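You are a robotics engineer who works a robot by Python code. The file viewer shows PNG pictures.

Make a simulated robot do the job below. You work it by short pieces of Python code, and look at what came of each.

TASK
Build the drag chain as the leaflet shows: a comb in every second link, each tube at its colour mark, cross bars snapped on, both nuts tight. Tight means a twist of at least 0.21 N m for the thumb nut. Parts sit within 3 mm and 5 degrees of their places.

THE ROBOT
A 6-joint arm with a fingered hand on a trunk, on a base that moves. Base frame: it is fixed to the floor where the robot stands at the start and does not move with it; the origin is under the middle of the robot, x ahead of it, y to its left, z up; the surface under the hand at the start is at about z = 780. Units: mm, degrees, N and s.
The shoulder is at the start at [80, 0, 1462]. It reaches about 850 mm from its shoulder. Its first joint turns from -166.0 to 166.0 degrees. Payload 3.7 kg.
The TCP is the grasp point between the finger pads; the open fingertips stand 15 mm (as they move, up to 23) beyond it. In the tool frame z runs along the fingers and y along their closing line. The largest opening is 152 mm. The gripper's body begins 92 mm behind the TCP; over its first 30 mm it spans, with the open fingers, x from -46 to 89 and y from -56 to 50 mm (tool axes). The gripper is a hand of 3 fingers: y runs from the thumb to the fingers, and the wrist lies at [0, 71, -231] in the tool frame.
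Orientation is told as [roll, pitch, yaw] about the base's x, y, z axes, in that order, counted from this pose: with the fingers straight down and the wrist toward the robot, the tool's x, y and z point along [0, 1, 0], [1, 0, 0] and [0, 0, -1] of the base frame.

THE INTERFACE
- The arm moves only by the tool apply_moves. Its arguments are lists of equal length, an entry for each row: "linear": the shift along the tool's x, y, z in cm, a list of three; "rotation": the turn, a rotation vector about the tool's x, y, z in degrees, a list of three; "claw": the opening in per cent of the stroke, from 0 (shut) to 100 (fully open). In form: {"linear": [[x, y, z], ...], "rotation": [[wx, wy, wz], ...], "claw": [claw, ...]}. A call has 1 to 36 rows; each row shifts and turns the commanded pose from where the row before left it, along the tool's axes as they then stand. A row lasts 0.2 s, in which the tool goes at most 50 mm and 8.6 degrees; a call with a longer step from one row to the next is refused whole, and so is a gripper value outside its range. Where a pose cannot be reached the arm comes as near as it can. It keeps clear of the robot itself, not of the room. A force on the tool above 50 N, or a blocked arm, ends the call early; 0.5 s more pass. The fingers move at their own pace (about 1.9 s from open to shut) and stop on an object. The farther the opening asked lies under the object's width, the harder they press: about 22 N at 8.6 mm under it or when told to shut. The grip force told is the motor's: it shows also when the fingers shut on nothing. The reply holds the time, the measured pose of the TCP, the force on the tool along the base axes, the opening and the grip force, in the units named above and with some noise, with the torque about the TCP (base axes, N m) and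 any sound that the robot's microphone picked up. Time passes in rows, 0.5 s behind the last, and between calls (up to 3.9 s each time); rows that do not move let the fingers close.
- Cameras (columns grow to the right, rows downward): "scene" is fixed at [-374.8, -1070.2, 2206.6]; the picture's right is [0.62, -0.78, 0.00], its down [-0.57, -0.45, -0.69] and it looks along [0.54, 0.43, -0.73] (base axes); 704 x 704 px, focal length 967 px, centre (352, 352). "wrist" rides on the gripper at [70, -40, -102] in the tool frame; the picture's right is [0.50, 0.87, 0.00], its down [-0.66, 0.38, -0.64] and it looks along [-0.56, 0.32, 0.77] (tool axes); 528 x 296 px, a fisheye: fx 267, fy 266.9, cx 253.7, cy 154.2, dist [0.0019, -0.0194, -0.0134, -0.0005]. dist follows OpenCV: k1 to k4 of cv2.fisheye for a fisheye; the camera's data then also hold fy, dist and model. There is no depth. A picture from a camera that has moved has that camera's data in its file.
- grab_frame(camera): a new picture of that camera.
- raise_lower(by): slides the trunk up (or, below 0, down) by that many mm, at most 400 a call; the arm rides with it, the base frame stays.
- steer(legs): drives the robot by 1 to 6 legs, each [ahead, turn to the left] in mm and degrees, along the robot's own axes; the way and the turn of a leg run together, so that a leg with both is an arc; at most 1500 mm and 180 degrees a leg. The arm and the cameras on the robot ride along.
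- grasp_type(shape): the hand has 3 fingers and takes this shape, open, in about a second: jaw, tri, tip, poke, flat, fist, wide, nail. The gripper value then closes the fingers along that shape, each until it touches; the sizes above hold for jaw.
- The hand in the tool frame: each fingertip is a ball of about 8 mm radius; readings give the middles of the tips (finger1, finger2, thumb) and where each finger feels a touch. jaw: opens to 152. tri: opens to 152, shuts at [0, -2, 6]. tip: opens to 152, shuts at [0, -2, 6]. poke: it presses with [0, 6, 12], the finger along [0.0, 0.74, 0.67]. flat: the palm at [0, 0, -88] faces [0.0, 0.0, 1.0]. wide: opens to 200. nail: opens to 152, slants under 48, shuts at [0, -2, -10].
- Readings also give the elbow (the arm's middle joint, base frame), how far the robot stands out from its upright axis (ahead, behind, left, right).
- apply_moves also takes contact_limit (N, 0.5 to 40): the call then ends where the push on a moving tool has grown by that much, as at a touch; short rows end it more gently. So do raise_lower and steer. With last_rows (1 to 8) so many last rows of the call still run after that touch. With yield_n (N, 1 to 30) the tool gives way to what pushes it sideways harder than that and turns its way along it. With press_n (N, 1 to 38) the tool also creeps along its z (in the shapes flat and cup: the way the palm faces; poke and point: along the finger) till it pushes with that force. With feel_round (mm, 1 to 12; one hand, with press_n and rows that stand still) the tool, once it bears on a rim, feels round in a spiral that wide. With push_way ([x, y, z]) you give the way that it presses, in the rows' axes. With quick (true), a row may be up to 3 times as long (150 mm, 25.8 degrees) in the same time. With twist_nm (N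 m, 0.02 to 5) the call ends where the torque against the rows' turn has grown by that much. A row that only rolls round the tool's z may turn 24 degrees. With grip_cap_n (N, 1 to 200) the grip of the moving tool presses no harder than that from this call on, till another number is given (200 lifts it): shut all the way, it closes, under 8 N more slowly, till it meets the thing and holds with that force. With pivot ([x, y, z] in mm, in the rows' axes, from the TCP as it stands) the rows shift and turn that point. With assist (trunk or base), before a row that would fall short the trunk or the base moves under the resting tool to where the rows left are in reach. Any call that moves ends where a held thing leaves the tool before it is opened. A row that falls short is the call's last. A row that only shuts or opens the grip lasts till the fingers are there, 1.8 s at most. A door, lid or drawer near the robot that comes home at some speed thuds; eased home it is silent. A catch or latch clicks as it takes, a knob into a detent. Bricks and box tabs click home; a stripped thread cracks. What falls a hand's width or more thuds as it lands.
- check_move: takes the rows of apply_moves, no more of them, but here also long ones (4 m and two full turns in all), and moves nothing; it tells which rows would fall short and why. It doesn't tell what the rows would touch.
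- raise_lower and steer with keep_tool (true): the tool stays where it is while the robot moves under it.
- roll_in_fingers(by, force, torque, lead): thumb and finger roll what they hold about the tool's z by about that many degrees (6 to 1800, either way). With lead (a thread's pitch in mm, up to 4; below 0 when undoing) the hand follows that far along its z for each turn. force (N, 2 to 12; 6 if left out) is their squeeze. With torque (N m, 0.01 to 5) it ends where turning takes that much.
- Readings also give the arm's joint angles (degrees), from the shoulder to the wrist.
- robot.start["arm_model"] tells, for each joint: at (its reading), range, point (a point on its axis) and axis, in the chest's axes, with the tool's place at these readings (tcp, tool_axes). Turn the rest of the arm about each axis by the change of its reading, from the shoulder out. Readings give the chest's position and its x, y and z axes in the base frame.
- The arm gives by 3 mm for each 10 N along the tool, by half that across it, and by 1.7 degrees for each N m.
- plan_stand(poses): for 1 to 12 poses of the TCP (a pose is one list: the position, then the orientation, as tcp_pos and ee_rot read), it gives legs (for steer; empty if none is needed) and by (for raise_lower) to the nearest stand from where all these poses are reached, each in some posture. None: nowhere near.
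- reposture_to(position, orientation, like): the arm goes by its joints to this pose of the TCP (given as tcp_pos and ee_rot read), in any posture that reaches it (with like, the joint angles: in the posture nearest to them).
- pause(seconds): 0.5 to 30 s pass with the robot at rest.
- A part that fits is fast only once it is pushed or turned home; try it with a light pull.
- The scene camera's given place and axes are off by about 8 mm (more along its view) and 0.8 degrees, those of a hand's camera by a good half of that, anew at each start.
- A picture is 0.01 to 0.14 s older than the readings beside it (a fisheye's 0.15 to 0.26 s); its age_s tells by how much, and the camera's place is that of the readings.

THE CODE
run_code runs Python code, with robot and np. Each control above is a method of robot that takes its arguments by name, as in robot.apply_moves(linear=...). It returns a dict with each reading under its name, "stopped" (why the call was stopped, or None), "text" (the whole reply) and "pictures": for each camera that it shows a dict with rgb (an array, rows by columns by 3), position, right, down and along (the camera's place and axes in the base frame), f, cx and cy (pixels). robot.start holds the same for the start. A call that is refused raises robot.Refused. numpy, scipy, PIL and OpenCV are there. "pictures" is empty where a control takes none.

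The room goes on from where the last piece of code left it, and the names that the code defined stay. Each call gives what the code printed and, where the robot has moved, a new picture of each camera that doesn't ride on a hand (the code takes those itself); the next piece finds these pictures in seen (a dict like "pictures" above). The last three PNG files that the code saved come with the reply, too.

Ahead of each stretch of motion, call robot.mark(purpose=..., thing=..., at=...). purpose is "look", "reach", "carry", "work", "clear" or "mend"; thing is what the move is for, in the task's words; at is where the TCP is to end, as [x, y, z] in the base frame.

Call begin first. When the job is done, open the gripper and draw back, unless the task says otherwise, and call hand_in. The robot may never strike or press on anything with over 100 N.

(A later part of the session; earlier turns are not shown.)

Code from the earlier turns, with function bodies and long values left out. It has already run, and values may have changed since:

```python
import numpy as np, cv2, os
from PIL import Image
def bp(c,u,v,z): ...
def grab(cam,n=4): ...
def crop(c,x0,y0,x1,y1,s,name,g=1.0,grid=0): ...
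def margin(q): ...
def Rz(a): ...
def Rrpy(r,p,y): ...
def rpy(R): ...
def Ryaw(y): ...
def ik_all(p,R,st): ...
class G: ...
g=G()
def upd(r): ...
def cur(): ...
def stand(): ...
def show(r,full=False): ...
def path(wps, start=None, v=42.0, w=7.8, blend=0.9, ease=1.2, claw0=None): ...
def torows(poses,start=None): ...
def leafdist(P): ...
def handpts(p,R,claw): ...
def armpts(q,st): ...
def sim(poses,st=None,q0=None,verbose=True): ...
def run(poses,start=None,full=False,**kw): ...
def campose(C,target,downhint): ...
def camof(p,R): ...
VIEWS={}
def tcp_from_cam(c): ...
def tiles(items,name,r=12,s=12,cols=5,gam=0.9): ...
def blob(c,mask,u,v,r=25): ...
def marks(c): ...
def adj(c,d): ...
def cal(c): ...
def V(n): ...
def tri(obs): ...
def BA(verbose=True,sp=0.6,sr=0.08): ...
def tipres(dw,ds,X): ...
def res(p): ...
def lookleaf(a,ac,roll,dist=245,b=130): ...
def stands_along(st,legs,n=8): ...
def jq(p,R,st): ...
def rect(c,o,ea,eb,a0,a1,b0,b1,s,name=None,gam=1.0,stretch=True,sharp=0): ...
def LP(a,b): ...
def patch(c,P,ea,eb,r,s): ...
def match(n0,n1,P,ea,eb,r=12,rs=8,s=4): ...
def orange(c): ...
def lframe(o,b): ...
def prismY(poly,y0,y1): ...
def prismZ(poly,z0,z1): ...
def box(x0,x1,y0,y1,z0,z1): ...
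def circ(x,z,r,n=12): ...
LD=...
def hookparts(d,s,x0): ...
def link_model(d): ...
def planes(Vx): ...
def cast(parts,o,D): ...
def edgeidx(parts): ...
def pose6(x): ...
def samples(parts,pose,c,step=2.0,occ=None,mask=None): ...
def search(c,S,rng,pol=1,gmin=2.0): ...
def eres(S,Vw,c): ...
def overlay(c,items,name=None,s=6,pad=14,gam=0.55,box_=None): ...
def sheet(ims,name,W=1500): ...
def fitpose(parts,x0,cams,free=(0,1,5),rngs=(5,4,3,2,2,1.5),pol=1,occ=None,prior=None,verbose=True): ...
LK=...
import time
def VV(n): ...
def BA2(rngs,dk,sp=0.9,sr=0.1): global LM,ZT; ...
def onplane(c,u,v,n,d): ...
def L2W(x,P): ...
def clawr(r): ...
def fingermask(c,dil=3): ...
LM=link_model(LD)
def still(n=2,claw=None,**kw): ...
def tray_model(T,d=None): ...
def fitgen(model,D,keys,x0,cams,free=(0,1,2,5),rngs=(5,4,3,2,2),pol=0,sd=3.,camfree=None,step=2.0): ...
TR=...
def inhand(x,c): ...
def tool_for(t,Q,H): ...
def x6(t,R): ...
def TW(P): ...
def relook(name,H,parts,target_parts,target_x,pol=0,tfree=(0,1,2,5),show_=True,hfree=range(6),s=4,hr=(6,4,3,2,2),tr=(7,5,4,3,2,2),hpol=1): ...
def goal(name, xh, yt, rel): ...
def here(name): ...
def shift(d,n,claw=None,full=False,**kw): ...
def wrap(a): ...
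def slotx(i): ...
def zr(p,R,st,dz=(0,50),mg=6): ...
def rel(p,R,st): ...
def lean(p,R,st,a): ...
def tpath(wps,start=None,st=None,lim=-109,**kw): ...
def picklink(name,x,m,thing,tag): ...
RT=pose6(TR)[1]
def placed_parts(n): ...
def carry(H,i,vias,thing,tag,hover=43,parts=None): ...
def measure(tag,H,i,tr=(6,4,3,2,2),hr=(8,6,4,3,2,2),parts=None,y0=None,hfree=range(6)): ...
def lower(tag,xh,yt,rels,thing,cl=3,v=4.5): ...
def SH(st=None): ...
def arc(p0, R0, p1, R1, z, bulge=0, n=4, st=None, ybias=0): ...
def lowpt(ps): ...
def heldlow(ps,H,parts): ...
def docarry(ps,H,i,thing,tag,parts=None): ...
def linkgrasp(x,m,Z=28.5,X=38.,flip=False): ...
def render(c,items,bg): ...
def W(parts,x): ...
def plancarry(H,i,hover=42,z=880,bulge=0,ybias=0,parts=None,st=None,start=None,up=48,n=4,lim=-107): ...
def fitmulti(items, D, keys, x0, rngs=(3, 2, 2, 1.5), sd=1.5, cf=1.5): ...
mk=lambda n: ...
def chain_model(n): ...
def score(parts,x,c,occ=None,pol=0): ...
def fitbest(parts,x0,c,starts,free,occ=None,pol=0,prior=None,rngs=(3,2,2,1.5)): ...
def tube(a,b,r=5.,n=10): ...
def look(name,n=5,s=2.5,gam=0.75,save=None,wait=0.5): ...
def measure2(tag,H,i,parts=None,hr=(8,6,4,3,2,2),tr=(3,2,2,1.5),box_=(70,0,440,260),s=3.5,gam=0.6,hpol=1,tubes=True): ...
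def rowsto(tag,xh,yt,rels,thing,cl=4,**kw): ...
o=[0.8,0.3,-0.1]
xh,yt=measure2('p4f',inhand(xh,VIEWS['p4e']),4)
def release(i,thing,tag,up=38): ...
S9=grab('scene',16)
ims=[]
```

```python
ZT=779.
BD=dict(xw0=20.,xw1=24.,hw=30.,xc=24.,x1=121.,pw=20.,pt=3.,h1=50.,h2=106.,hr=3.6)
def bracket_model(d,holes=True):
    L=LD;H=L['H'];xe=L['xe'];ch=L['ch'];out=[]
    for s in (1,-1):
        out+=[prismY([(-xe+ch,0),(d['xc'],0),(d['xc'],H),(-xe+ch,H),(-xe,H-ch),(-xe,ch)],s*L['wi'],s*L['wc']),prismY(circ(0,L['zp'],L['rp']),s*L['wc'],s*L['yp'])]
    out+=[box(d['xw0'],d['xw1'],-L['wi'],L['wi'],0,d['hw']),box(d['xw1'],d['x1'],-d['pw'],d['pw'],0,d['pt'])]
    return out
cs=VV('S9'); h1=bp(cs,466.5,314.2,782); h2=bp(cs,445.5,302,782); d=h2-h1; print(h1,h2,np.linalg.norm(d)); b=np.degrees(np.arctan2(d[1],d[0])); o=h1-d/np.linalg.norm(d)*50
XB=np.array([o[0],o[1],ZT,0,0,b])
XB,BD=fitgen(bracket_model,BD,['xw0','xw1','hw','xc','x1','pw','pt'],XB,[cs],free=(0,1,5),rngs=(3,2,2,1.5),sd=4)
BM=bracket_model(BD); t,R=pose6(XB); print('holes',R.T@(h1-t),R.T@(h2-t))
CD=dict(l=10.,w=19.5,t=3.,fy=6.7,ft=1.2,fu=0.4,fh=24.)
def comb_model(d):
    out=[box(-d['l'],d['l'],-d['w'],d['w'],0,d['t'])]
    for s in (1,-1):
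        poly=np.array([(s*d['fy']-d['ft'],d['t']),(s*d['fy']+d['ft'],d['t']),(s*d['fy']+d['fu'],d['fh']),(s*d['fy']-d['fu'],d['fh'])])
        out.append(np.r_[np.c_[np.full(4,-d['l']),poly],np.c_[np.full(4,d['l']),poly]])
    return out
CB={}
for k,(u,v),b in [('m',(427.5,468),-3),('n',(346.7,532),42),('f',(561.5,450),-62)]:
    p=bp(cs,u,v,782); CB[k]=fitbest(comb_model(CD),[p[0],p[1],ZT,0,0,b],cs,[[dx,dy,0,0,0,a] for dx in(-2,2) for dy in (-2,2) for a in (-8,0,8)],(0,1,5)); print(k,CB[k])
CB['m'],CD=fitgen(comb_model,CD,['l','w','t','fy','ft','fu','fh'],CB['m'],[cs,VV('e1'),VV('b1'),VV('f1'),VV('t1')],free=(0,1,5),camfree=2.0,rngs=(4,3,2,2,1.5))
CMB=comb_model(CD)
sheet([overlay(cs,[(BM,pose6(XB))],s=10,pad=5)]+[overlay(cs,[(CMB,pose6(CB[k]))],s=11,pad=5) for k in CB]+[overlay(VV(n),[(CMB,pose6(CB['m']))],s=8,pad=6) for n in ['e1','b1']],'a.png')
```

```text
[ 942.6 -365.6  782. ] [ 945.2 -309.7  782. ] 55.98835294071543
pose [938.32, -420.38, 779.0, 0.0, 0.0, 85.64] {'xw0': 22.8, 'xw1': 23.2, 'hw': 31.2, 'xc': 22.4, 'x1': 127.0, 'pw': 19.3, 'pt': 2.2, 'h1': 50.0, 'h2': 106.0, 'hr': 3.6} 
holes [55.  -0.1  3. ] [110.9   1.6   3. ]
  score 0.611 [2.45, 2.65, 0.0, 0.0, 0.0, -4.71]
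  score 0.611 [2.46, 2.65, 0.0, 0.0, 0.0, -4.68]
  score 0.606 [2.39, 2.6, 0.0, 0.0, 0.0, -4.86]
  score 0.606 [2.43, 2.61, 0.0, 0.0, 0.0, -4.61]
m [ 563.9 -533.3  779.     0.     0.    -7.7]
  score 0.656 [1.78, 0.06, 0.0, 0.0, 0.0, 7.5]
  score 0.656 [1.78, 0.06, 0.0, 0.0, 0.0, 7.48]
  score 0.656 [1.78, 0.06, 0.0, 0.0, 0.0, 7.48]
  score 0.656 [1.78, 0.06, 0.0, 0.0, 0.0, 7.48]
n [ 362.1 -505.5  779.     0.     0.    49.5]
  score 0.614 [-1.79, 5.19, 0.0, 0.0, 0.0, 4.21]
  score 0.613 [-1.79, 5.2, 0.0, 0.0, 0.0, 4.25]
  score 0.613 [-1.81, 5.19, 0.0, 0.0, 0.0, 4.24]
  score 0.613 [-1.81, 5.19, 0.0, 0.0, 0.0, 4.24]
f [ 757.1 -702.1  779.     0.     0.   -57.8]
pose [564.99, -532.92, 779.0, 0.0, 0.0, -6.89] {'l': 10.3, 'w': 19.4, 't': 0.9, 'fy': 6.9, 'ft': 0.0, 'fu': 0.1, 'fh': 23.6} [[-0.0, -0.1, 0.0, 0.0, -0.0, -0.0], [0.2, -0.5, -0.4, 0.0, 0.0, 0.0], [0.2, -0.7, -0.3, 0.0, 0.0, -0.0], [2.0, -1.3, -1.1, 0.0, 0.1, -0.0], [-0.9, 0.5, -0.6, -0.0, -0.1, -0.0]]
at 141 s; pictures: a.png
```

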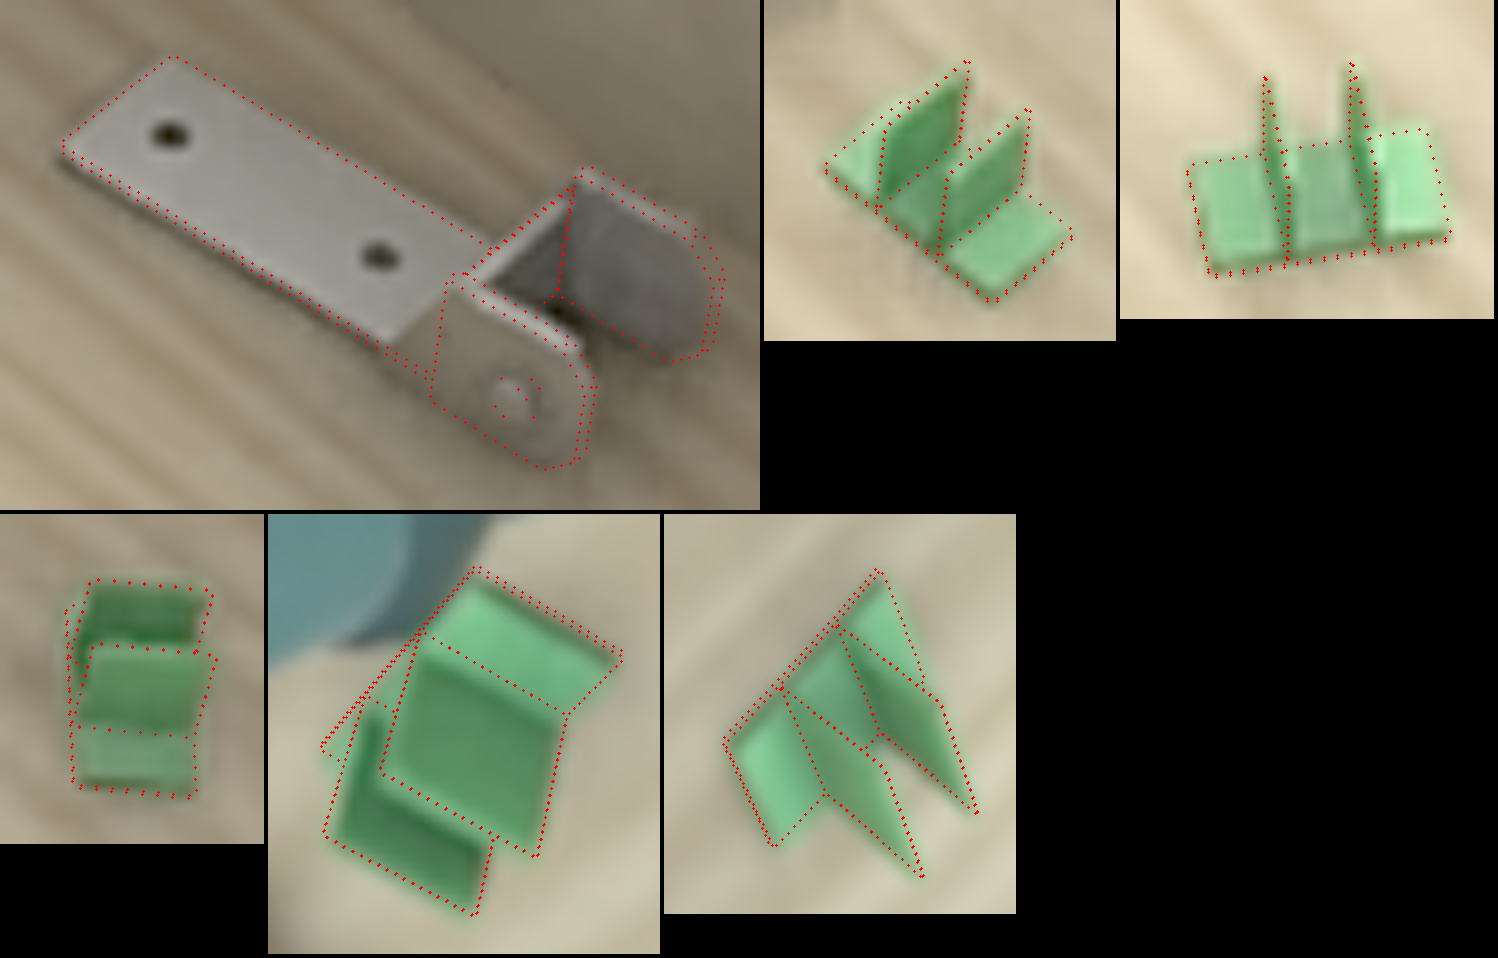

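```python
def fwd(st,d,turn=0):
    return stands_along(st,[[0,turn],[d,0]],1)[-1]
XB=np.array([938.3,-416.5,ZT,0,0,87.]); st=stand()
def brgrasp(x,m,flip=False,X=6.,Z=30.):
    side=(1 if m%2==0 else -1)*(-1 if flip else 1)
    return L2W(x,[X,side*(20.1 if flip else 23.8),Z]),Ryaw(x[5]+90+60*m)
for d in [0,90,165]:
    s=fwd(st,d); print('d',d,np.round(SH(s)))
    for nm,x,i,gf in [('c',LK['c'],5,linkgrasp),('d',LK['d'],6,linkgrasp),('d',LK['d'],5,linkgrasp),('B',XB,7,brgrasp)]:
        for m in range(6):
            for fl in [False,True]:
                a=gf(x,m,flip=fl); b=gf(slotx(i),m,flip=fl); za=zr(*a,s); zb=zr(*b,s); zb0=zr(*b,st)
                if za and (zb or zb0): print('  ',nm,i,'m',m,'flip' if fl else '','pick',rel(*a,s),za,'place here',rel(*b,s),zb,'place at d=0',rel(*b,st),zb0)
```

```text
d 0 [ 234. -228.]
   c 5 m 4  pick 108 (1180, 1400) place here -123 (1280, 1470) place at d=0 -123 (1280, 1470)
   c 5 m 4 flip pick 104 (1180, 1350) place here -124 (1330, 1470) place at d=0 -124 (1330, 1470)
d 90 [ 299. -291.]
   c 5 m 4  pick 105 (1260, 1470) place here -145 (1330, 1470) place at d=0 -123 (1280, 1470)
   c 5 m 4 flip pick 100 (1260, 1460) place here -157 (1350, 1470) place at d=0 -124 (1330, 1470)
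   c 5 m 5  pick 166 (1370, 1470) place here -83 (1370, 1470) place at d=0 -63 (1460, 1470)
d 165 [ 353. -343.]
   c 5 m 4  pick 100 (1310, 1470) place here -176 None place at d=0 -123 (1280, 1470)
   c 5 m 4 flip pick 95 (1310, 1470) place here 160 (1350, 1470) place at d=0 -124 (1330, 1470)
   c 5 m 5  pick 162 (1290, 1470) place here -111 (1340, 1470) place at d=0 -63 (1460, 1470)
   c 5 m 5 flip pick 168 (1460, 1470) place here -98 (1320, 1470) place at d=0 -62 (1460, 1470)
   d 6 m 2  pick -142 (1180, 1350) place here 53 None place at d=0 102 (1320, 1470)
   d 6 m 2 flip pick -136 (1180, 1330) place here 37 None place at d=0 97 (1330, 1470)
   d 6 m 3 flip pick -78 (1180, 1180) place here 104 (1360, 1470) place at d=0 178 None
   d 5 m 2  pick -142 (1180, 1350) place here 46 None place at d=0 86 (1370, 1470)
   d 5 m 2 flip pick -136 (1180, 1330) place here 35 None place at d=0 79 (1400, 1470)
   d 5 m 3 flip pick -78 (1180, 1180) place here 98 (1320, 1470) place at d=0 155 (1310, 1470)
   B 7 m 5  pick 117 (1180, 1210) place here -58 (1430, 1470) place at d=0 -36 None
   B 7 m 5 flip pick 117 (1180, 1320) place here -59 (1450, 1470) place at d=0 -40 None
at 141 s; pictures: none, as the robot has not moved
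```

```python
UD=np.array([np.cos(np.radians(-9.35)),np.sin(np.radians(-9.35))]); UE=float(UD@[262,-742]); LEG=np.array([305,-700.])
def standok(s):
    M=Rz(s[2])[:2,:2]; col=np.array([[-40,75],[-40,-75],[-200,75],[-200,-75]])@M.T+s[:2]
    return UE-(col@UD).max(), np.linalg.norm(np.array(s[:2])-LEG)-268-35
def zr2(p,R,st,dz=(0,50),mg=7):
    ok=[]
    for zc in range(1190,1480,40):
        good=True
        for d in dz:
            s=ik_all(p+[0,0,d],R,st[:3]+(zc,))
            if not s or margin(s[1])<mg or s[1][3]<26: good=False;break
            if d==0 and zc-341*np.cos(np.radians(s[1][1]+5.85))-70<850: good=False;break
        if good: ok.append(zc)
    return (ok[0],ok[-1]) if ok else None
t0=time.time(); cands=[]
for turn in [10,0,-10,-20]:
    for d in [140,170,200,230,260]:
        s=fwd(st,d,turn); a,b=standok(s)
        if a<20 or b<25: continue
        out=[]
        for nm,x,i,gf in [('c',LK['c'],5,linkgrasp),('c',LK['c'],6,linkgrasp),('d',LK['d'],6,linkgrasp),('d',LK['d'],5,linkgrasp),('B',XB,7,brgrasp)]:
            for m in range(6):
                for fl in [False,True]:
                    A=gf(x,m,flip=fl); za=zr2(*A,s)
                    if not za: continue
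                    B=gf(slotx(i),m,flip=fl); zb=zr2(*B,s)
                    if zb: out.append('%s%d m%d%s %d%s>%d%s'%(nm,i,m,'f' if fl else '',rel(*A,s),za,rel(*B,s),zb))
        print(turn,d,np.round(SH(s)),'clr',int(a),int(b)); print('    ',' | '.join(out))
print(time.time()-t0)
```

```text
10 140 [ 359. -296.] clr 54 145
     c5 m3f 49(1470, 1470)>102(1350, 1470) | c5 m4 108(1310, 1470)>-159(1390, 1470) | c6 m3f 49(1470, 1470)>118(1390, 1470) | c6 m4 108(1310, 1470)>-110(1390, 1470) | c6 m4f 102(1310, 1470)>-91(1390, 1470) | d6 m2 -137(1190, 1310)>62(1470, 1470)
10 170 [ 384. -313.] clr 27 129
     c5 m4f 101(1310, 1470)>145(1390, 1470) | c6 m4 107(1310, 1470)>-120(1390, 1470)
0 140 [ 335. -326.] clr 51 127
     c5 m4 102(1310, 1470)>-165(1390, 1470) | c5 m5 163(1350, 1470)>-101(1350, 1470) | c6 m4 102(1310, 1470)>-133(1390, 1470) | c6 m4f 97(1310, 1470)>-147(1390, 1470) | c6 m5 163(1350, 1470)>-71(1430, 1470) | d6 m2 -141(1190, 1270)>61(1470, 1470)
0 170 [ 356. -347.] clr 27 105
     c5 m4f 95(1350, 1470)>158(1390, 1470) | c5 m5 161(1310, 1470)>-114(1350, 1470) | c5 m5f 168(1470, 1470)>-100(1350, 1470) | c6 m4 100(1350, 1470)>-150(1390, 1470) | c6 m5 161(1310, 1470)>-86(1390, 1470) | c6 m5f 168(1470, 1470)>-76(1390, 1470) | d6 m3f -78(1190, 1190)>102(1390, 1470) | d5 m3f -78(1190, 1190)>97(1350, 1470) | B7 m5 117(1190, 1190)>-60(1430, 1470) | B7 m5f 116(1190, 1310)>-60(1470, 1470)
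-10 140 [ 306. -351.] clr 52 113
     c5 m4 96(1310, 1470)>-166(1430, 1470) | c5 m5 158(1270, 1470)>-103(1350, 1470) | c5 m5f 163(1350, 1470)>-94(1350, 1470) | c6 m4 96(1310, 1470)>-144(1350, 1470) | c6 m4f 92(1310, 1470)>-157(1390, 1470) | c6 m5 158(1270, 1470)>-81(1390, 1470) | c6 m5f 163(1350, 1470)>-76(1430, 1470) | d6 m2 -144(1190, 1270)>63(1470, 1470) | B7 m5f 116(1190, 1190)>-64(1470, 1470)
-10 170 [ 323. -375.] clr 31 87
     c5 m4f 89(1350, 1470)>167(1430, 1470) | c5 m5 155(1270, 1470)>-113(1350, 1470) | c5 m5f 160(1310, 1470)>-102(1350, 1470) | c6 m4 93(1350, 1470)>-157(1350, 1470) | c6 m5 155(1270, 1470)>-94(1350, 1470) | c6 m5f 160(1310, 1470)>-84(1390, 1470) | B7 m5f 114(1190, 1230)>-72(1430, 1470)
-20 140 [ 273. -371.] clr 57 103
     c5 m4 92(1350, 1470)>-165(1390, 1470) | c5 m5 153(1230, 1470)>-102(1350, 1470) | c5 m5f 158(1270, 1470)>-95(1350, 1470) | c6 m4 92(1350, 1470)>-147(1350, 1470) | c6 m4f 89(1310, 1430)>-158(1350, 1470) | c6 m5 153(1230, 1470)>-85(1390, 1470) | c6 m5f 158(1270, 1470)>-80(1430, 1470) | d6 m2 -148(1190, 1190)>65(1470, 1470)
-20 170 [ 286. -398.] clr 40 75
     c5 m5 150(1270, 1470)>-110(1310, 1470) | c5 m5f 154(1270, 1470)>-102(1350, 1470) | c6 m4 89(1350, 1470)>-158(1350, 1470) | c6 m5 150(1270, 1470)>-95(1350, 1470) | c6 m5f 154(1270, 1470)>-88(1390, 1470)
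-20 200 [ 299. -425.] clr 23 46
     c5 m4f 82(1390, 1470)>167(1470, 1470) | c5 m5 146(1270, 1470)>-117(1310, 1470) | c5 m5f 150(1270, 1470)>-108(1310, 1470) | c6 m4 85(1390, 1470)>-168(1470, 1470) | c6 m5 146(1270, 1470)>-105(1350, 1470) | c6 m5f 150(1270, 1470)>-96(1350, 1470)
5.5889058113098145
at 141 s; pictures: none, as the robot has not moved
```

```python
st=stand(); M=Rz(st[2])[:2,:2]
for u,v in [(146,594),(145,698),(88,700)]: print('column foot',(bp(VV('S9'),u,v,300)[:2]-st[:2])@M)
pg,Rg=linkgrasp(LK['c'],4,flip=True); p0,R0=cur(); print(pg,rpy(Rg),zr(pg,Rg,st))
ps=tpath([(p0+[25,-40,12],Ryaw(106)),(pg+[0,0,52+120],Rg,24)],lim=-107); q,bad=sim(ps); assert not bad
robot.mark(purpose='reach',thing='fifth link',at=pg.round(1).tolist())
run(ps); show(robot.raise_lower(by=-120)); look('c1',save='w.png')
xc=fitpose(LM,LK['c'],[VV('c1')],free=(0,1,2,5),rngs=(8,6,4,3,2,2)); overlay(VV('c1'),[(LM,pose6(xc))],'b.png',s=4); print(LK['c'])
```

```text
column foot [-49.6  90.6]
column foot [ -47.5 -146.3]
column foot [-161.7 -136.5]
[ 693.3 -505.   806.5] [ 0.   0.  80.9] (1180, 1350)
rows 12 margin 18 maxdq 10 leaflet 228 armlow 1051 end [-20.0, 41.0, 52.0, -39.0, -83.0, -103.0]  
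STOP: None time_s 143.5 | tcp_pos [692.3, -505.6, 978.6] | ee_rot [-0.2, 0.3, 80.9] | force [-1.0, 0.7, 0.1] | ft_torque [-0.02, 0.01, 0.03] | opening 35.4 | grasp_force 0.1 | fingertips [[21.9, 12.9, 6.2], [-23.1, 12.8, 5.9], [0.6, -26.2, 5.8]] | joint angles [-20.3, 40.5, 0.0, 53.0, -38.9, -83.2, -103.5] | chest position [176.6, -172.7, 1465.0]
   > joints allow a turn about the tool's z of: [30.0, -60.0]
STOP: None time_s 145.6 | tcp_pos [693.0, -505.7, 858.7] | ee_rot [-0.2, 0.4, 81.0] | force [0.4, -0.5, 0.2] | ft_torque [-0.01, 0.01, 0.0] | opening 35.4 | grasp_force 0.1 | fingertips [[21.9, 12.9, 6.2], [-23.1, 12.8, 5.9], [0.6, -26.2, 5.8]] | joint angles [-20.4, 40.5, 0.0, 53.0, -39.0, -83.1, -103.4] | chest position [176.8, -173.0, 1344.9]
fit [689.51, -547.57, 778.21, 0.0, 0.0, 110.99] n 611 med 0.26 in 0.84
[ 688.1 -547.7  778.     0.     0.   110.9]
at 146 s; pictures: scene, w.png, b.png
```

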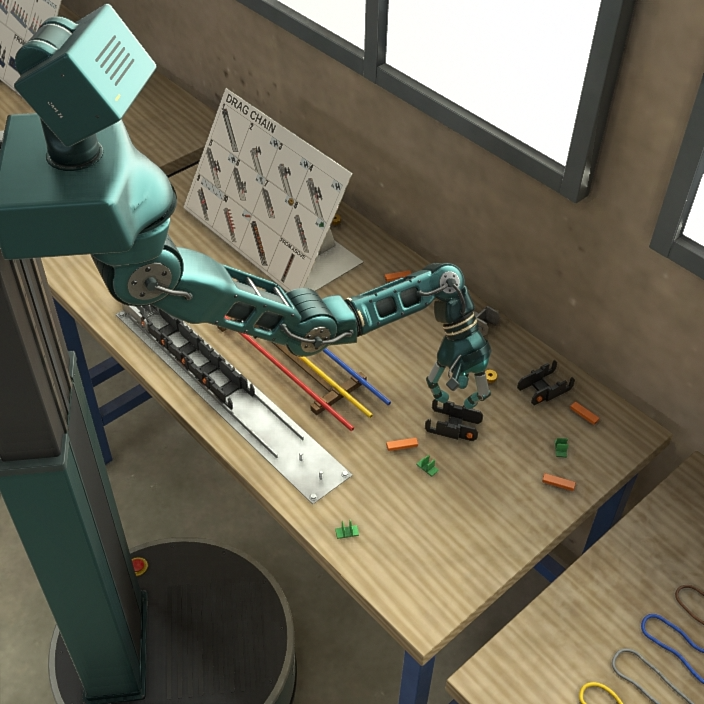

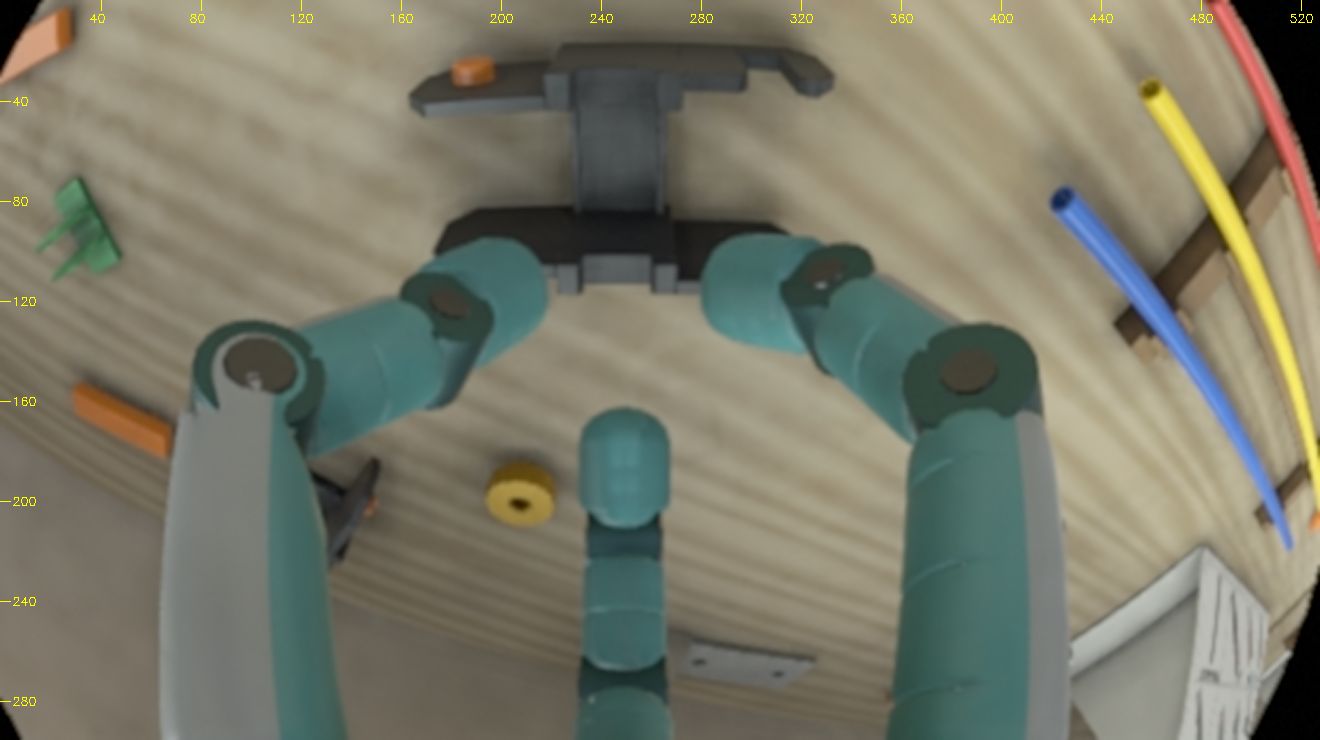

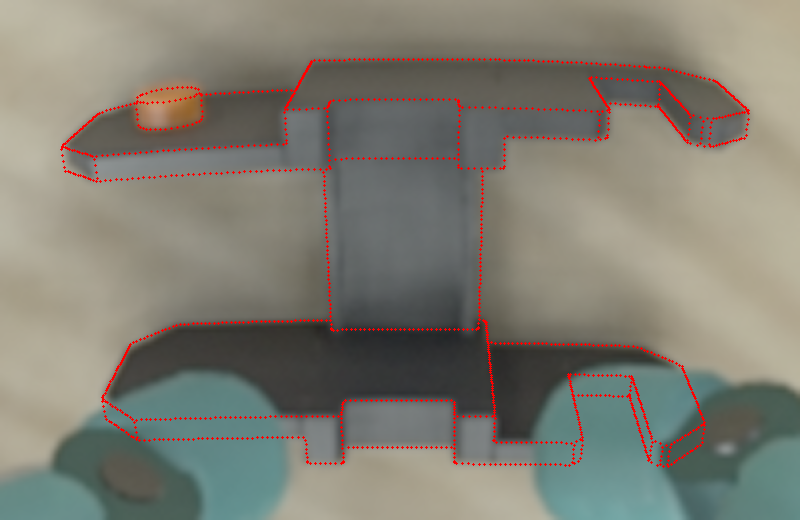

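```python
def picklink(name,x,m,thing,tag,flip=False,X=38.):
    s0=here(name); pg,Rg=linkgrasp(x,m,flip=flip,X=X)
    ps=path([(pg+[0,0,27],Rg,24),(pg,Rg,24)],start=s0,v=16,blend=0.6); q,bad=sim(ps); assert not bad
    robot.mark(purpose='reach',thing=thing,at=pg.round(1).tolist())
    run(ps,start=s0); show(still(3,0)); look(tag,wait=0)
    x3=fitpose(LM,x,[VV(tag)],free=range(6),rngs=(8,6,4,3,2,2)); overlay(VV(tag),[(LM,pose6(x3))],'a.png',s=4)
    H=inhand(x3,VIEWS[tag]); print('in hand',H[0]); return H
Hl=picklink('c1',xc,4,'fifth link','c2',flip=True,X=35.)
robot.mark(purpose='carry',thing='fifth link',at=TW([315,-20,28]).round(1).tolist())
show(robot.raise_lower(by=120))
for b,yb in [(-50,0),(-80,0.3),(-80,-0.3)]: ps,bad=plancarry(Hl,5,bulge=b,ybias=yb,up=0,z=888,hover=43)
```

```text
rows 5 margin 27 maxdq 6 leaflet 344 armlow 1025 end [-20.0, 46.0, 29.0, -41.0, -70.0, -92.0]  
STOP: None time_s 147.6 | tcp_pos [694.6, -507.9, 808.0] | ee_rot [0.1, -0.2, 81.0] | force [-0.1, 0.4, 0.6] | ft_torque [0.01, 0.01, 0.01] | opening 35.4 | grasp_force 0.1 | fingertips [[21.9, 12.9, 6.2], [-23.1, 12.8, 5.9], [0.6, -26.2, 5.8]] | joint angles [-20.3, 45.5, 0.0, 31.9, -41.1, -70.9, -93.1] | chest position [176.8, -173.0, 1345.0]
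   > joints allow a turn about the tool's z of: [0.0, -60.0]
STOP: None time_s 149.3 | tcp_pos [694.5, -507.9, 807.6] | ee_rot [0.1, -0.2, 81.0] | force [-0.5, 0.6, 0.3] | ft_torque [0.0, 0.0, 0.03] | opening 8.4 | grasp_force 22.3 | fingertips [[5.9, 2.5, 5.2], [-13.0, 8.1, 5.5], [0.3, -7.0, 2.9]] | joint angles [-20.3, 45.4, 0.0, 31.9, -41.1, -70.9, -93.1] | chest position [177.0, -173.1, 1344.9]
   > mean force: [-0.14, -0.19, 0.31]
   > touch: [[1.9, 3.7, 5.2], [-9.3, 5.8, 5.4], [-1.0, -2.6, 5.2]]
   > joints allow a turn about the tool's z of: [0.0, -60.0]
fit [693.15, -547.25, 776.4, -3.02, 0.1, 109.87] n 426 med 0.42 in 0.68
in hand [ -4.2 -40.6  31.8]
STOP: None time_s 151.4 | tcp_pos [695.7, -505.9, 926.9] | ee_rot [0.1, -0.2, 81.0] | force [0.8, 0.6, -0.2] | ft_torque [0.04, -0.04, 0.01] | opening 8.3 | grasp_force 22.3 | fingertips [[5.9, 2.5, 5.2], [-13.0, 8.1, 5.5], [0.3, -7.0, 2.9]] | joint angles [-20.3, 45.3, 0.0, 32.4, -41.0, -71.2, -93.3] | chest position [177.5, -173.0, 1463.5]
   > touch: [[1.4, 3.1, 6.4], [-9.5, 6.0, 6.0], [-2.5, -3.5, 4.2]]
lean max 31
rows 31 margin 8 maxdq 10 leaflet 287 armlow 1052 end [-40.0, -25.0, 111.0, 36.0, -63.0, 112.0]  
[890, 883, 876, 868, 859, 852, 846, 841, 837, 834, 831, 829, 829, 829, 831, 833, 835, 839, 840, 841, 843, 845, 848, 851, 852, 852, 848, 844, 840, 831, 826]
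lean max 31
rows 31 margin 8 maxdq 10 leaflet 296 armlow 1052 end [-40.0, -25.0, 111.0, 36.0, -63.0, 112.0]  
[891, 885, 880, 874, 866, 859, 852, 845, 839, 835, 832, 830, 829, 829, 830, 832, 834, 837, 839, 840, 842, 845, 847, 850, 853, 855, 853, 847, 842, 832, 825]
lean max 31
rows 31 margin 8 maxdq 9 leaflet 296 armlow 1052 end [-40.0, -25.0, 111.0, 36.0, -63.0, 112.0]  
[889, 879, 868, 857, 848, 843, 841, 838, 835, 832, 830, 829, 829, 830, 831, 834, 837, 839, 840, 842, 844, 846, 848, 849, 849, 848, 845, 842, 839, 831, 825]
at 151 s; pictures: scene, a.png
```

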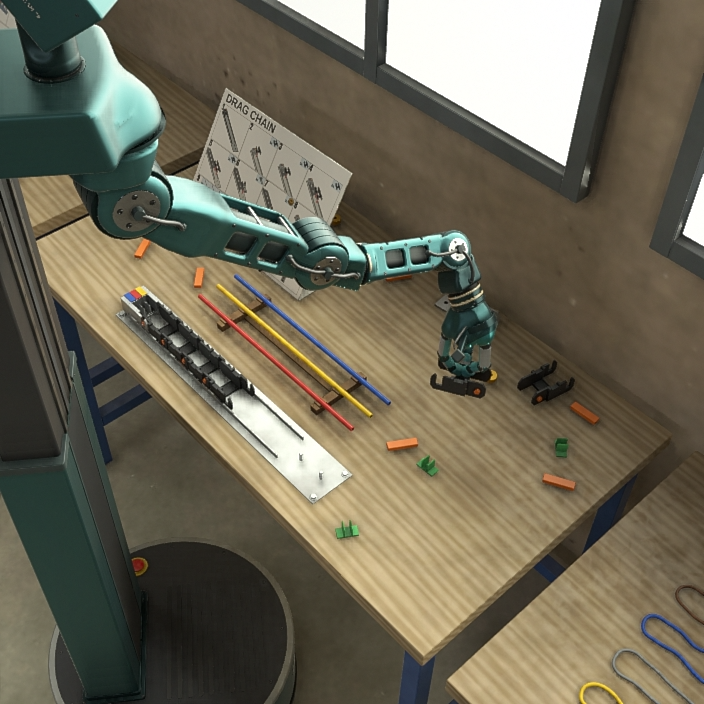

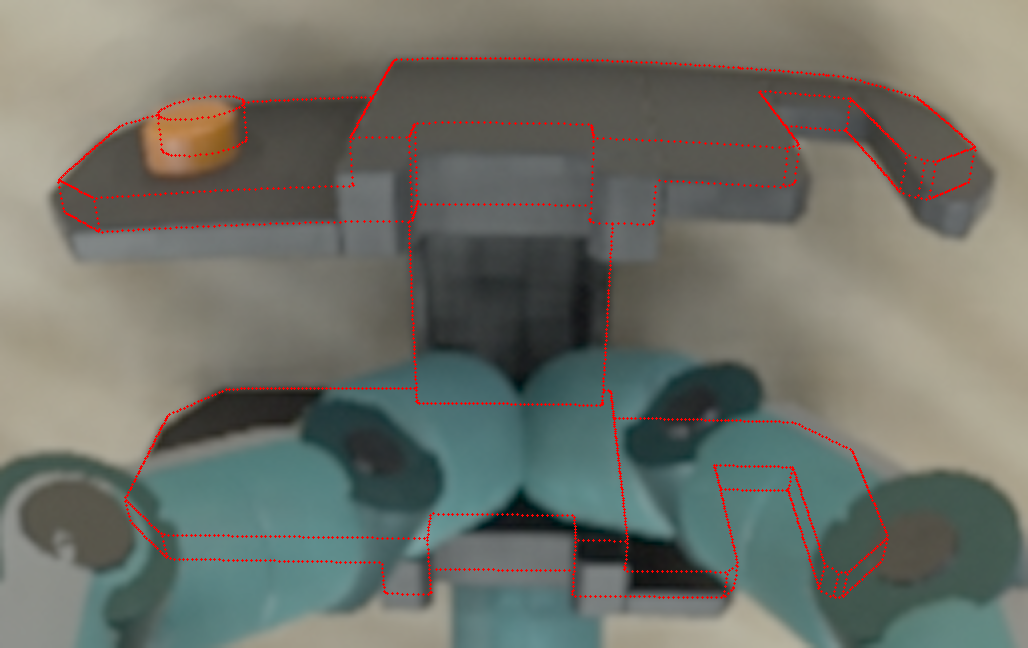

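```python
look('c3',wait=0); c=VV('c3'); p,R=here('c3'); x0=x6(p+R@Hl[0],R@Hl[1])
x3=fitbest(LM,x0,c,[[0,dy,dz,r,0,0] for dy in (-4,-2,0) for dz in (0,3) for r in (0,3,6)],range(6),pol=1,rngs=(5,3,2,2))
overlay(c,[(LM,pose6(x3))],'a.png',s=4); Hl=inhand(x3,VIEWS['c3']); print(Hl[0],x3)
ps,bad=plancarry(Hl,5,bulge=-70,ybias=0,up=0,z=890,hover=42); print(robot.check_move(**torows(ps))['text'])
```

```text
score 0.539 [0.29, 1.75, 6.15, 5.82, 0.53, -0.3]
  score 0.539 [0.29, 1.75, 6.15, 5.82, 0.53, -0.3]
  score 0.539 [0.29, 1.75, 6.15, 5.82, 0.53, -0.3]
  score 0.539 [0.29, 1.75, 6.15, 5.82, 0.53, -0.3]
[ -2.2 -41.4  25.8] [ 691.5 -548.   902.3    2.8    0.7  109.5]
lean max 32
rows 31 margin 9 maxdq 9 leaflet 285 armlow 1052 end [-40.0, -21.0, 108.0, 34.0, -69.0, 117.0]  
[896, 889, 882, 876, 867, 859, 854, 849, 845, 841, 839, 837, 837, 838, 839, 842, 844, 844, 845, 847, 849, 851, 854, 856, 857, 856, 851, 846, 841, 831, 825]
every row is in reach
fingertips at the last pose, as now bent (base frame): [[439.0, -195.0, 847.0], [420.0, -186.0, 847.0], [441.0, -183.0, 849.0]]
at 151 s; pictures: scene, a.png
```

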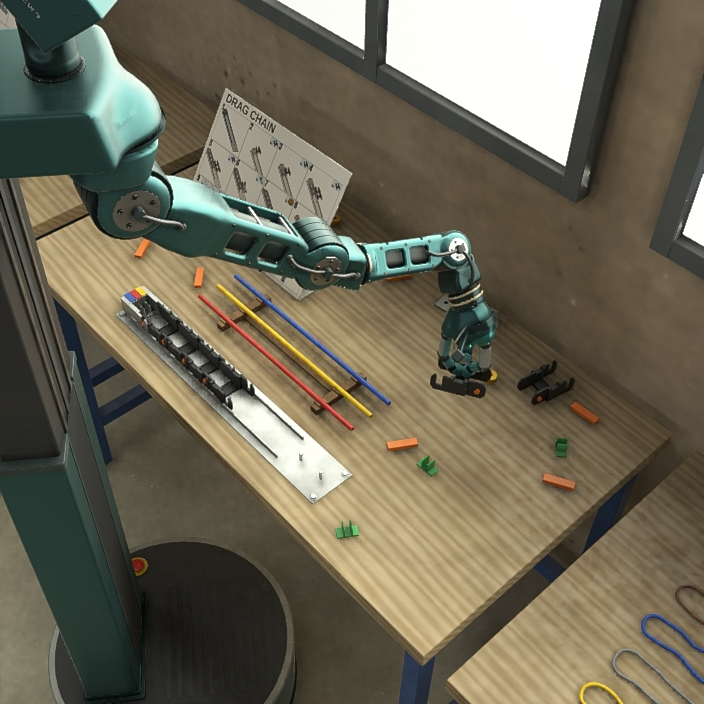

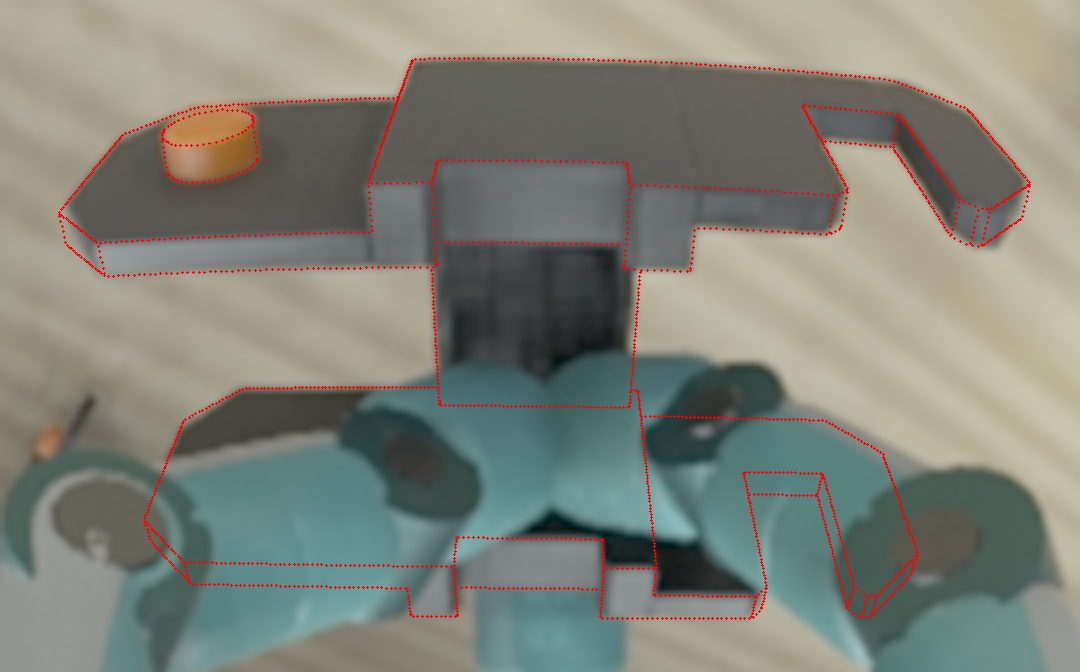

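```python
import inspect
print(cur(), Hl)
```

```text
(array([ 695.7, -505.9,  926.9]), array([[-1. ,  0.2, -0. ],
       [ 0.2,  1. ,  0. ],
       [ 0. ,  0. , -1. ]])) (array([ -2.2, -41.4,  25.8]), array([[ 0.5,  0.9, -0. ],
       [ 0.9, -0.5,  0. ],
       [ 0. , -0. , -1. ]]))
at 151 s; pictures: none, as the robot has not moved
```

```python
print(len(ps), ps[0][0], ps[-1][0], slotx(5))
```

```text
31 [ 690.8 -497.3  924.1] [ 438.4 -187.8  851.6] [ 461.  -153.5  782.5    0.     0.   -99.4]
at 151 s; pictures: none, as the robot has not moved
```

```python
q,bad=sim(ps); assert not bad
robot.mark(purpose='carry',thing='fifth link',at=(ps[-1][0]-[0,0,42]).round(1).tolist())
run(ps+[ps[-1]]); look('p5a',save=None)
xh,yt=measure2('p5a',Hl,5)
```

```text
rows 31 margin 9 maxdq 9 leaflet 285 armlow 1052 end [-40.0, -21.0, 108.0, 34.0, -69.0, 117.0]  
STOP: None time_s 158.0 | tcp_pos [436.7, -188.7, 851.7] | ee_rot [-2.0, -1.7, -127.8] | force [0.2, 0.0, -0.9] | ft_torque [0.04, -0.02, -0.01] | opening 8.6 | grasp_force 22.3 | fingertips [[5.4, 3.4, 4.7], [-13.0, 8.1, 5.5], [0.3, -7.0, 2.9]] | joint angles [-38.8, -21.1, 0.0, 108.1, 35.1, -69.3, 115.8] | chest position [177.2, -172.9, 1463.5]
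   > touch: [-, [-10.0, 5.8, 6.6], -]
   > joints allow a turn about the tool's z of: [30.0, -70.0]
fit [460.46, -155.05, 823.33, 0.26, 0.44, -99.58] n 598 med 0.35 in 0.75
  score 0.418 [0.82, 0.3, -1.6, 0.0, 0.0, -0.18]
  score 0.413 [1.05, 0.89, -0.94, 0.0, 0.0, 0.02]
  score 0.413 [1.05, 0.9, -0.92, 0.0, 0.0, 0.02]
  score 0.412 [1.06, 0.91, -0.9, 0.0, 0.0, 0.02]
HELD vs slot [0.75, -0.56, 42.23, 0.26, 0.44, -0.1]
at 158 s; pictures: scene, a.png
```

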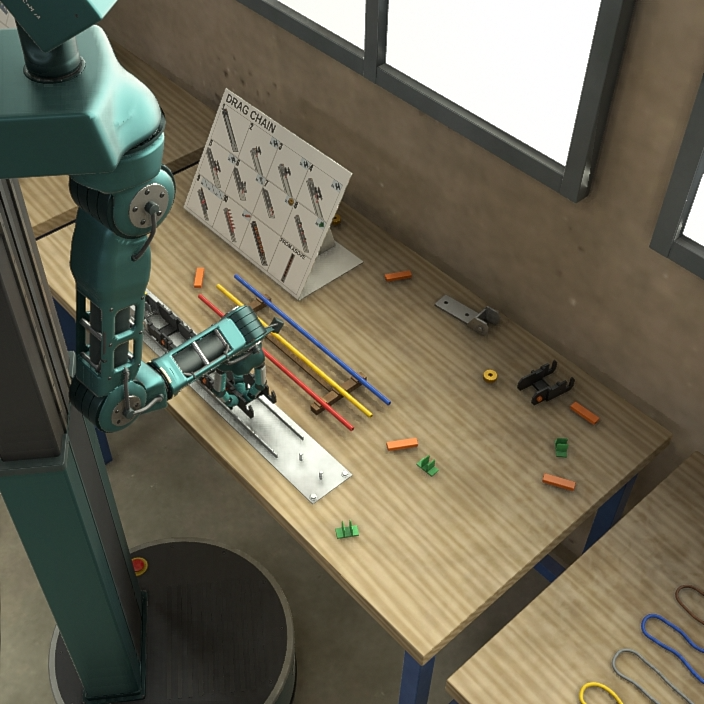

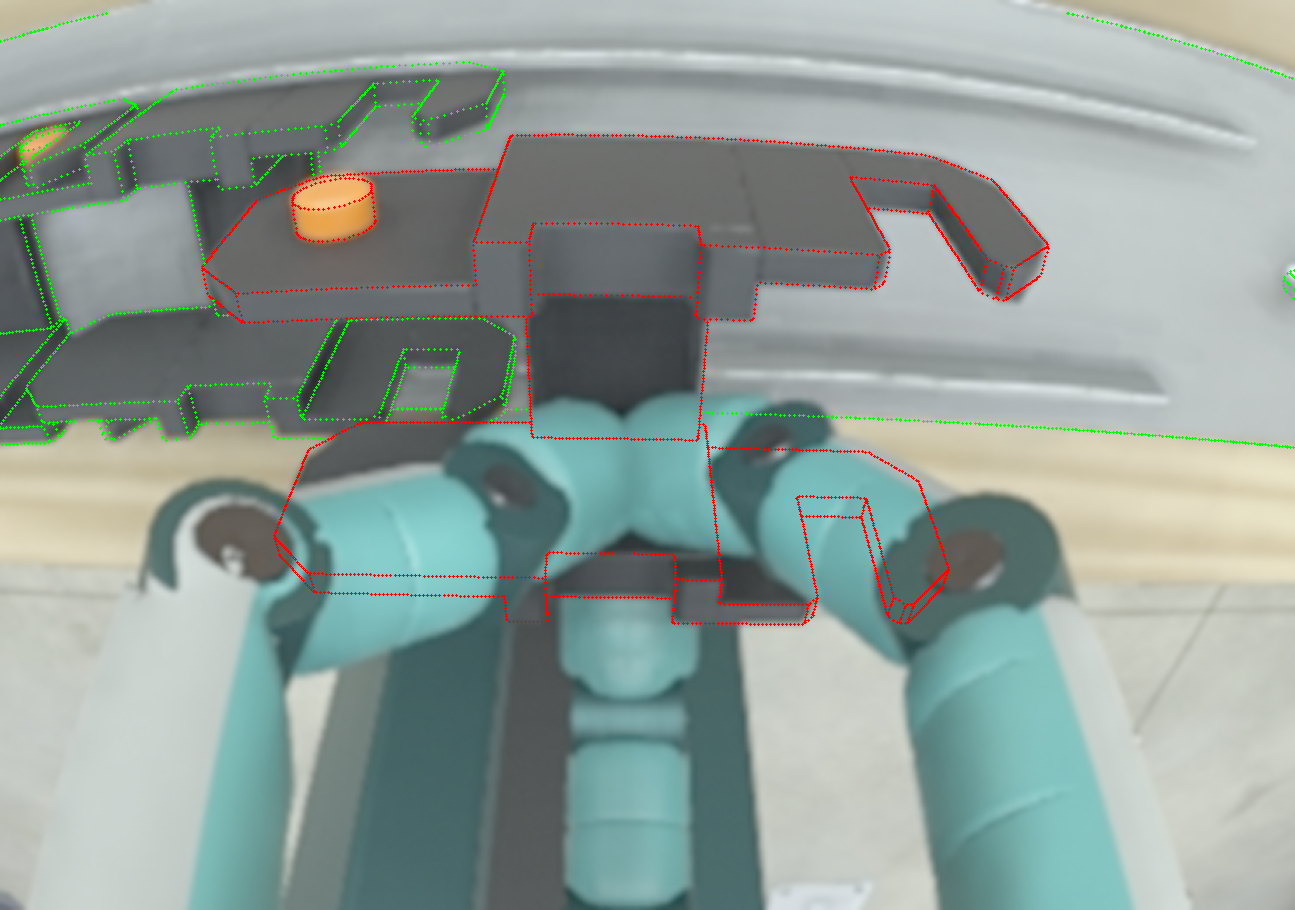

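```python
rels=[[0,0,39],[0,0,36.2],[0,0.5,35],[0,0.3,34],[0,-0.4,32.6],[0,0,30],[0,0,26],[0,0,22],[0,0,18],[0,0,14.5]]
r=rowsto('p5a',xh,yt,rels,'fifth link',cl=4)
look('p5b'); xh,yt=measure2('p5b',inhand(xh,VIEWS['p5a']),5)
```

```text
STOP: None time_s 160.9 | tcp_pos [437.2, -188.3, 824.3] | ee_rot [-2.2, -2.3, -127.6] | force [-0.2, 0.6, -0.9] | ft_torque [0.0, 0.01, -0.01] | opening 8.6 | grasp_force 22.8 | fingertips [[5.4, 3.4, 4.7], [-13.0, 8.1, 5.5], [0.3, -7.0, 2.9]] | joint angles [-39.8, -19.6, 0.0, 101.1, 35.6, -64.8, 113.5] | chest position [177.3, -172.9, 1463.5]
   > touch: [-, [-10.0, 5.8, 6.0], -]
   > joints allow a turn about the tool's z of: [30.0, -80.0]
fit [461.43, -153.93, 795.7, -0.03, -0.24, -99.66] n 617 med 0.33 in 0.73
  score 0.410 [0.69, 0.86, -0.42, 0.0, 0.0, -0.03]
  score 0.408 [0.8, 0.88, -0.37, 0.0, 0.0, -0.03]
  score 0.407 [0.87, 0.89, -0.34, 0.0, 0.0, -0.03]
  score 0.405 [1.15, 0.93, -0.21, 0.0, 0.0, -0.03]
HELD vs slot [-0.38, -0.35, 13.43, -0.03, -0.24, -0.33]
at 161 s; pictures: scene, a.png
```

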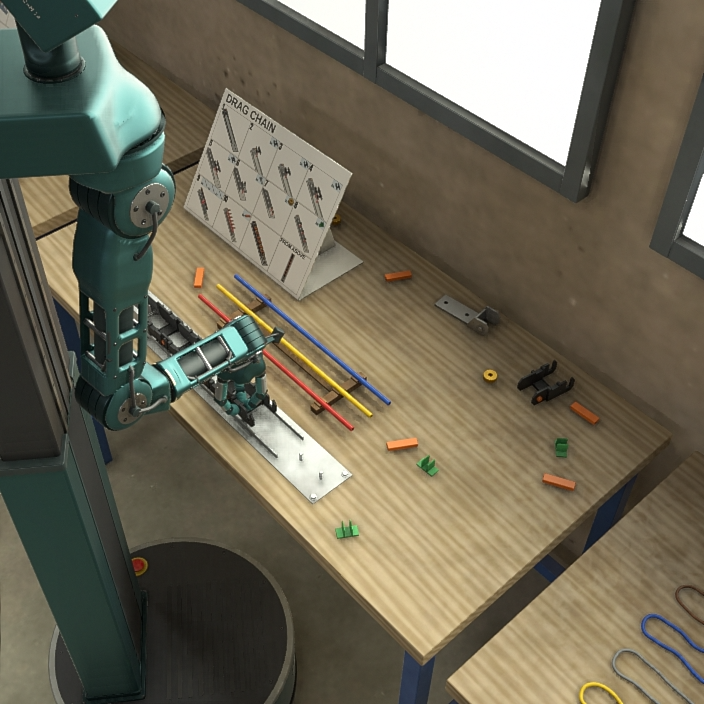

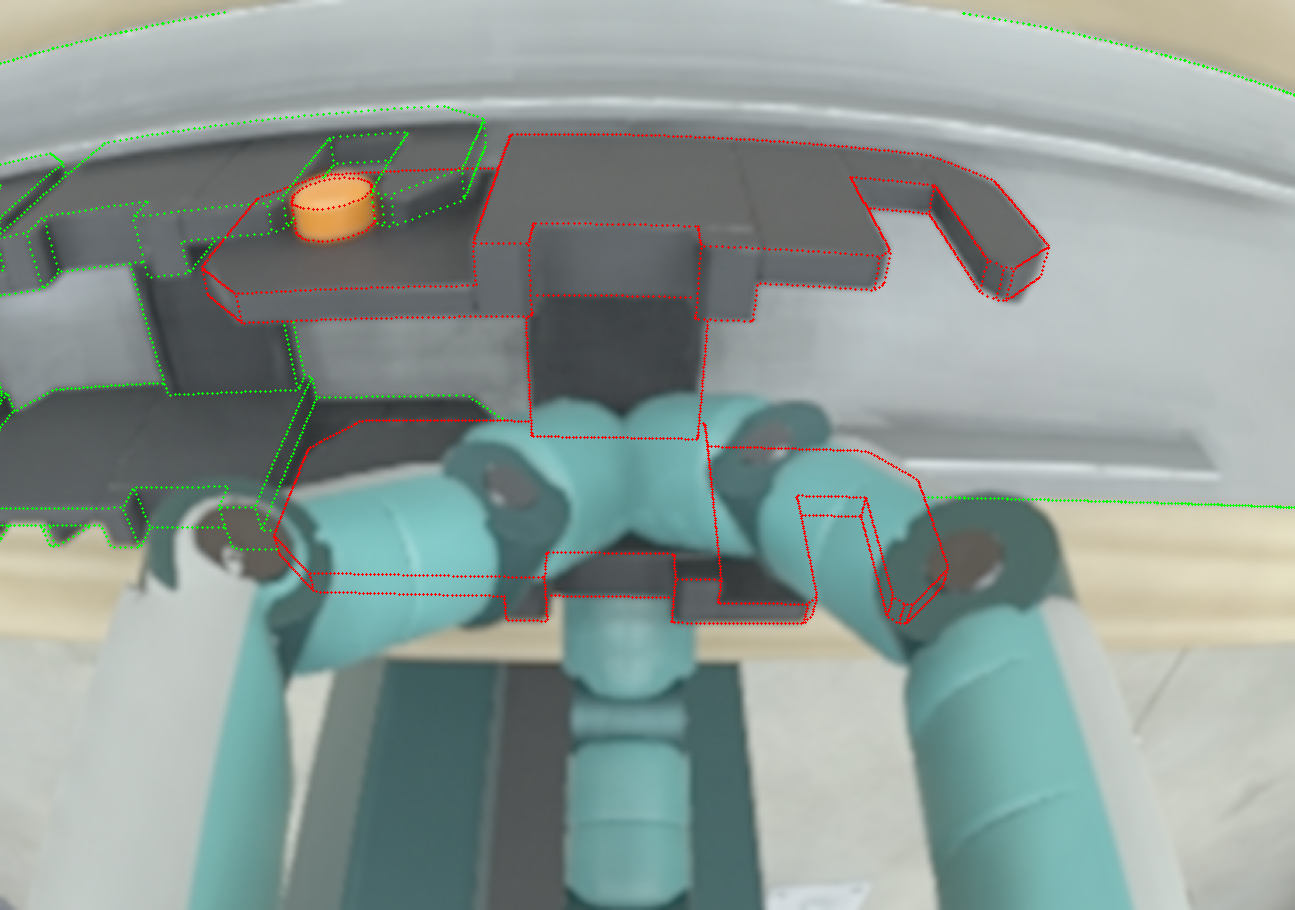

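```python
rels=[[0,0.1,11],[0,0.1,8.5],[0,0.1,6],[0,0.1,3],[0,0.1,0],[0,0.1,-3]]
r=rowsto('p5b',xh,yt,rels,'fifth link',cl=6)
look('p5c'); xh,yt=measure2('p5c',inhand(xh,VIEWS['p5b']),5)
```

```text
STOP: None time_s 163.1 | tcp_pos [436.9, -189.5, 809.5] | ee_rot [-2.0, -2.2, -127.2] | force [-1.1, -1.3, 3.2] | ft_torque [0.0, 0.03, 0.01] | opening 8.2 | grasp_force 21.8 | fingertips [[5.4, 3.4, 4.7], [-13.0, 8.1, 5.5], [0.3, -7.0, 2.9]] | joint angles [-39.4, -18.8, 0.0, 97.2, 36.7, -62.7, 110.6] | chest position [177.2, -172.9, 1462.9]
   > touch: [-, [-9.9, 6.6, 6.0], -]
   > joints allow a turn about the tool's z of: [30.0, -90.0]
fit [458.96, -155.71, 782.25, 0.01, 0.12, -99.07] n 595 med 0.32 in 0.81
  score 0.401 [1.99, -0.61, 0.06, 0.0, 0.0, 0.12]
  score 0.401 [2.06, -0.61, 0.09, 0.0, 0.0, 0.12]
  score 0.400 [2.15, -0.6, 0.13, 0.0, 0.0, 0.12]
  score 0.377 [-0.68, -0.51, 0.4, 0.0, 0.0, 0.12]
HELD vs slot [0.48, -1.02, -0.5, 0.01, 0.12, 0.11]
at 164 s; pictures: scene, a.png
```

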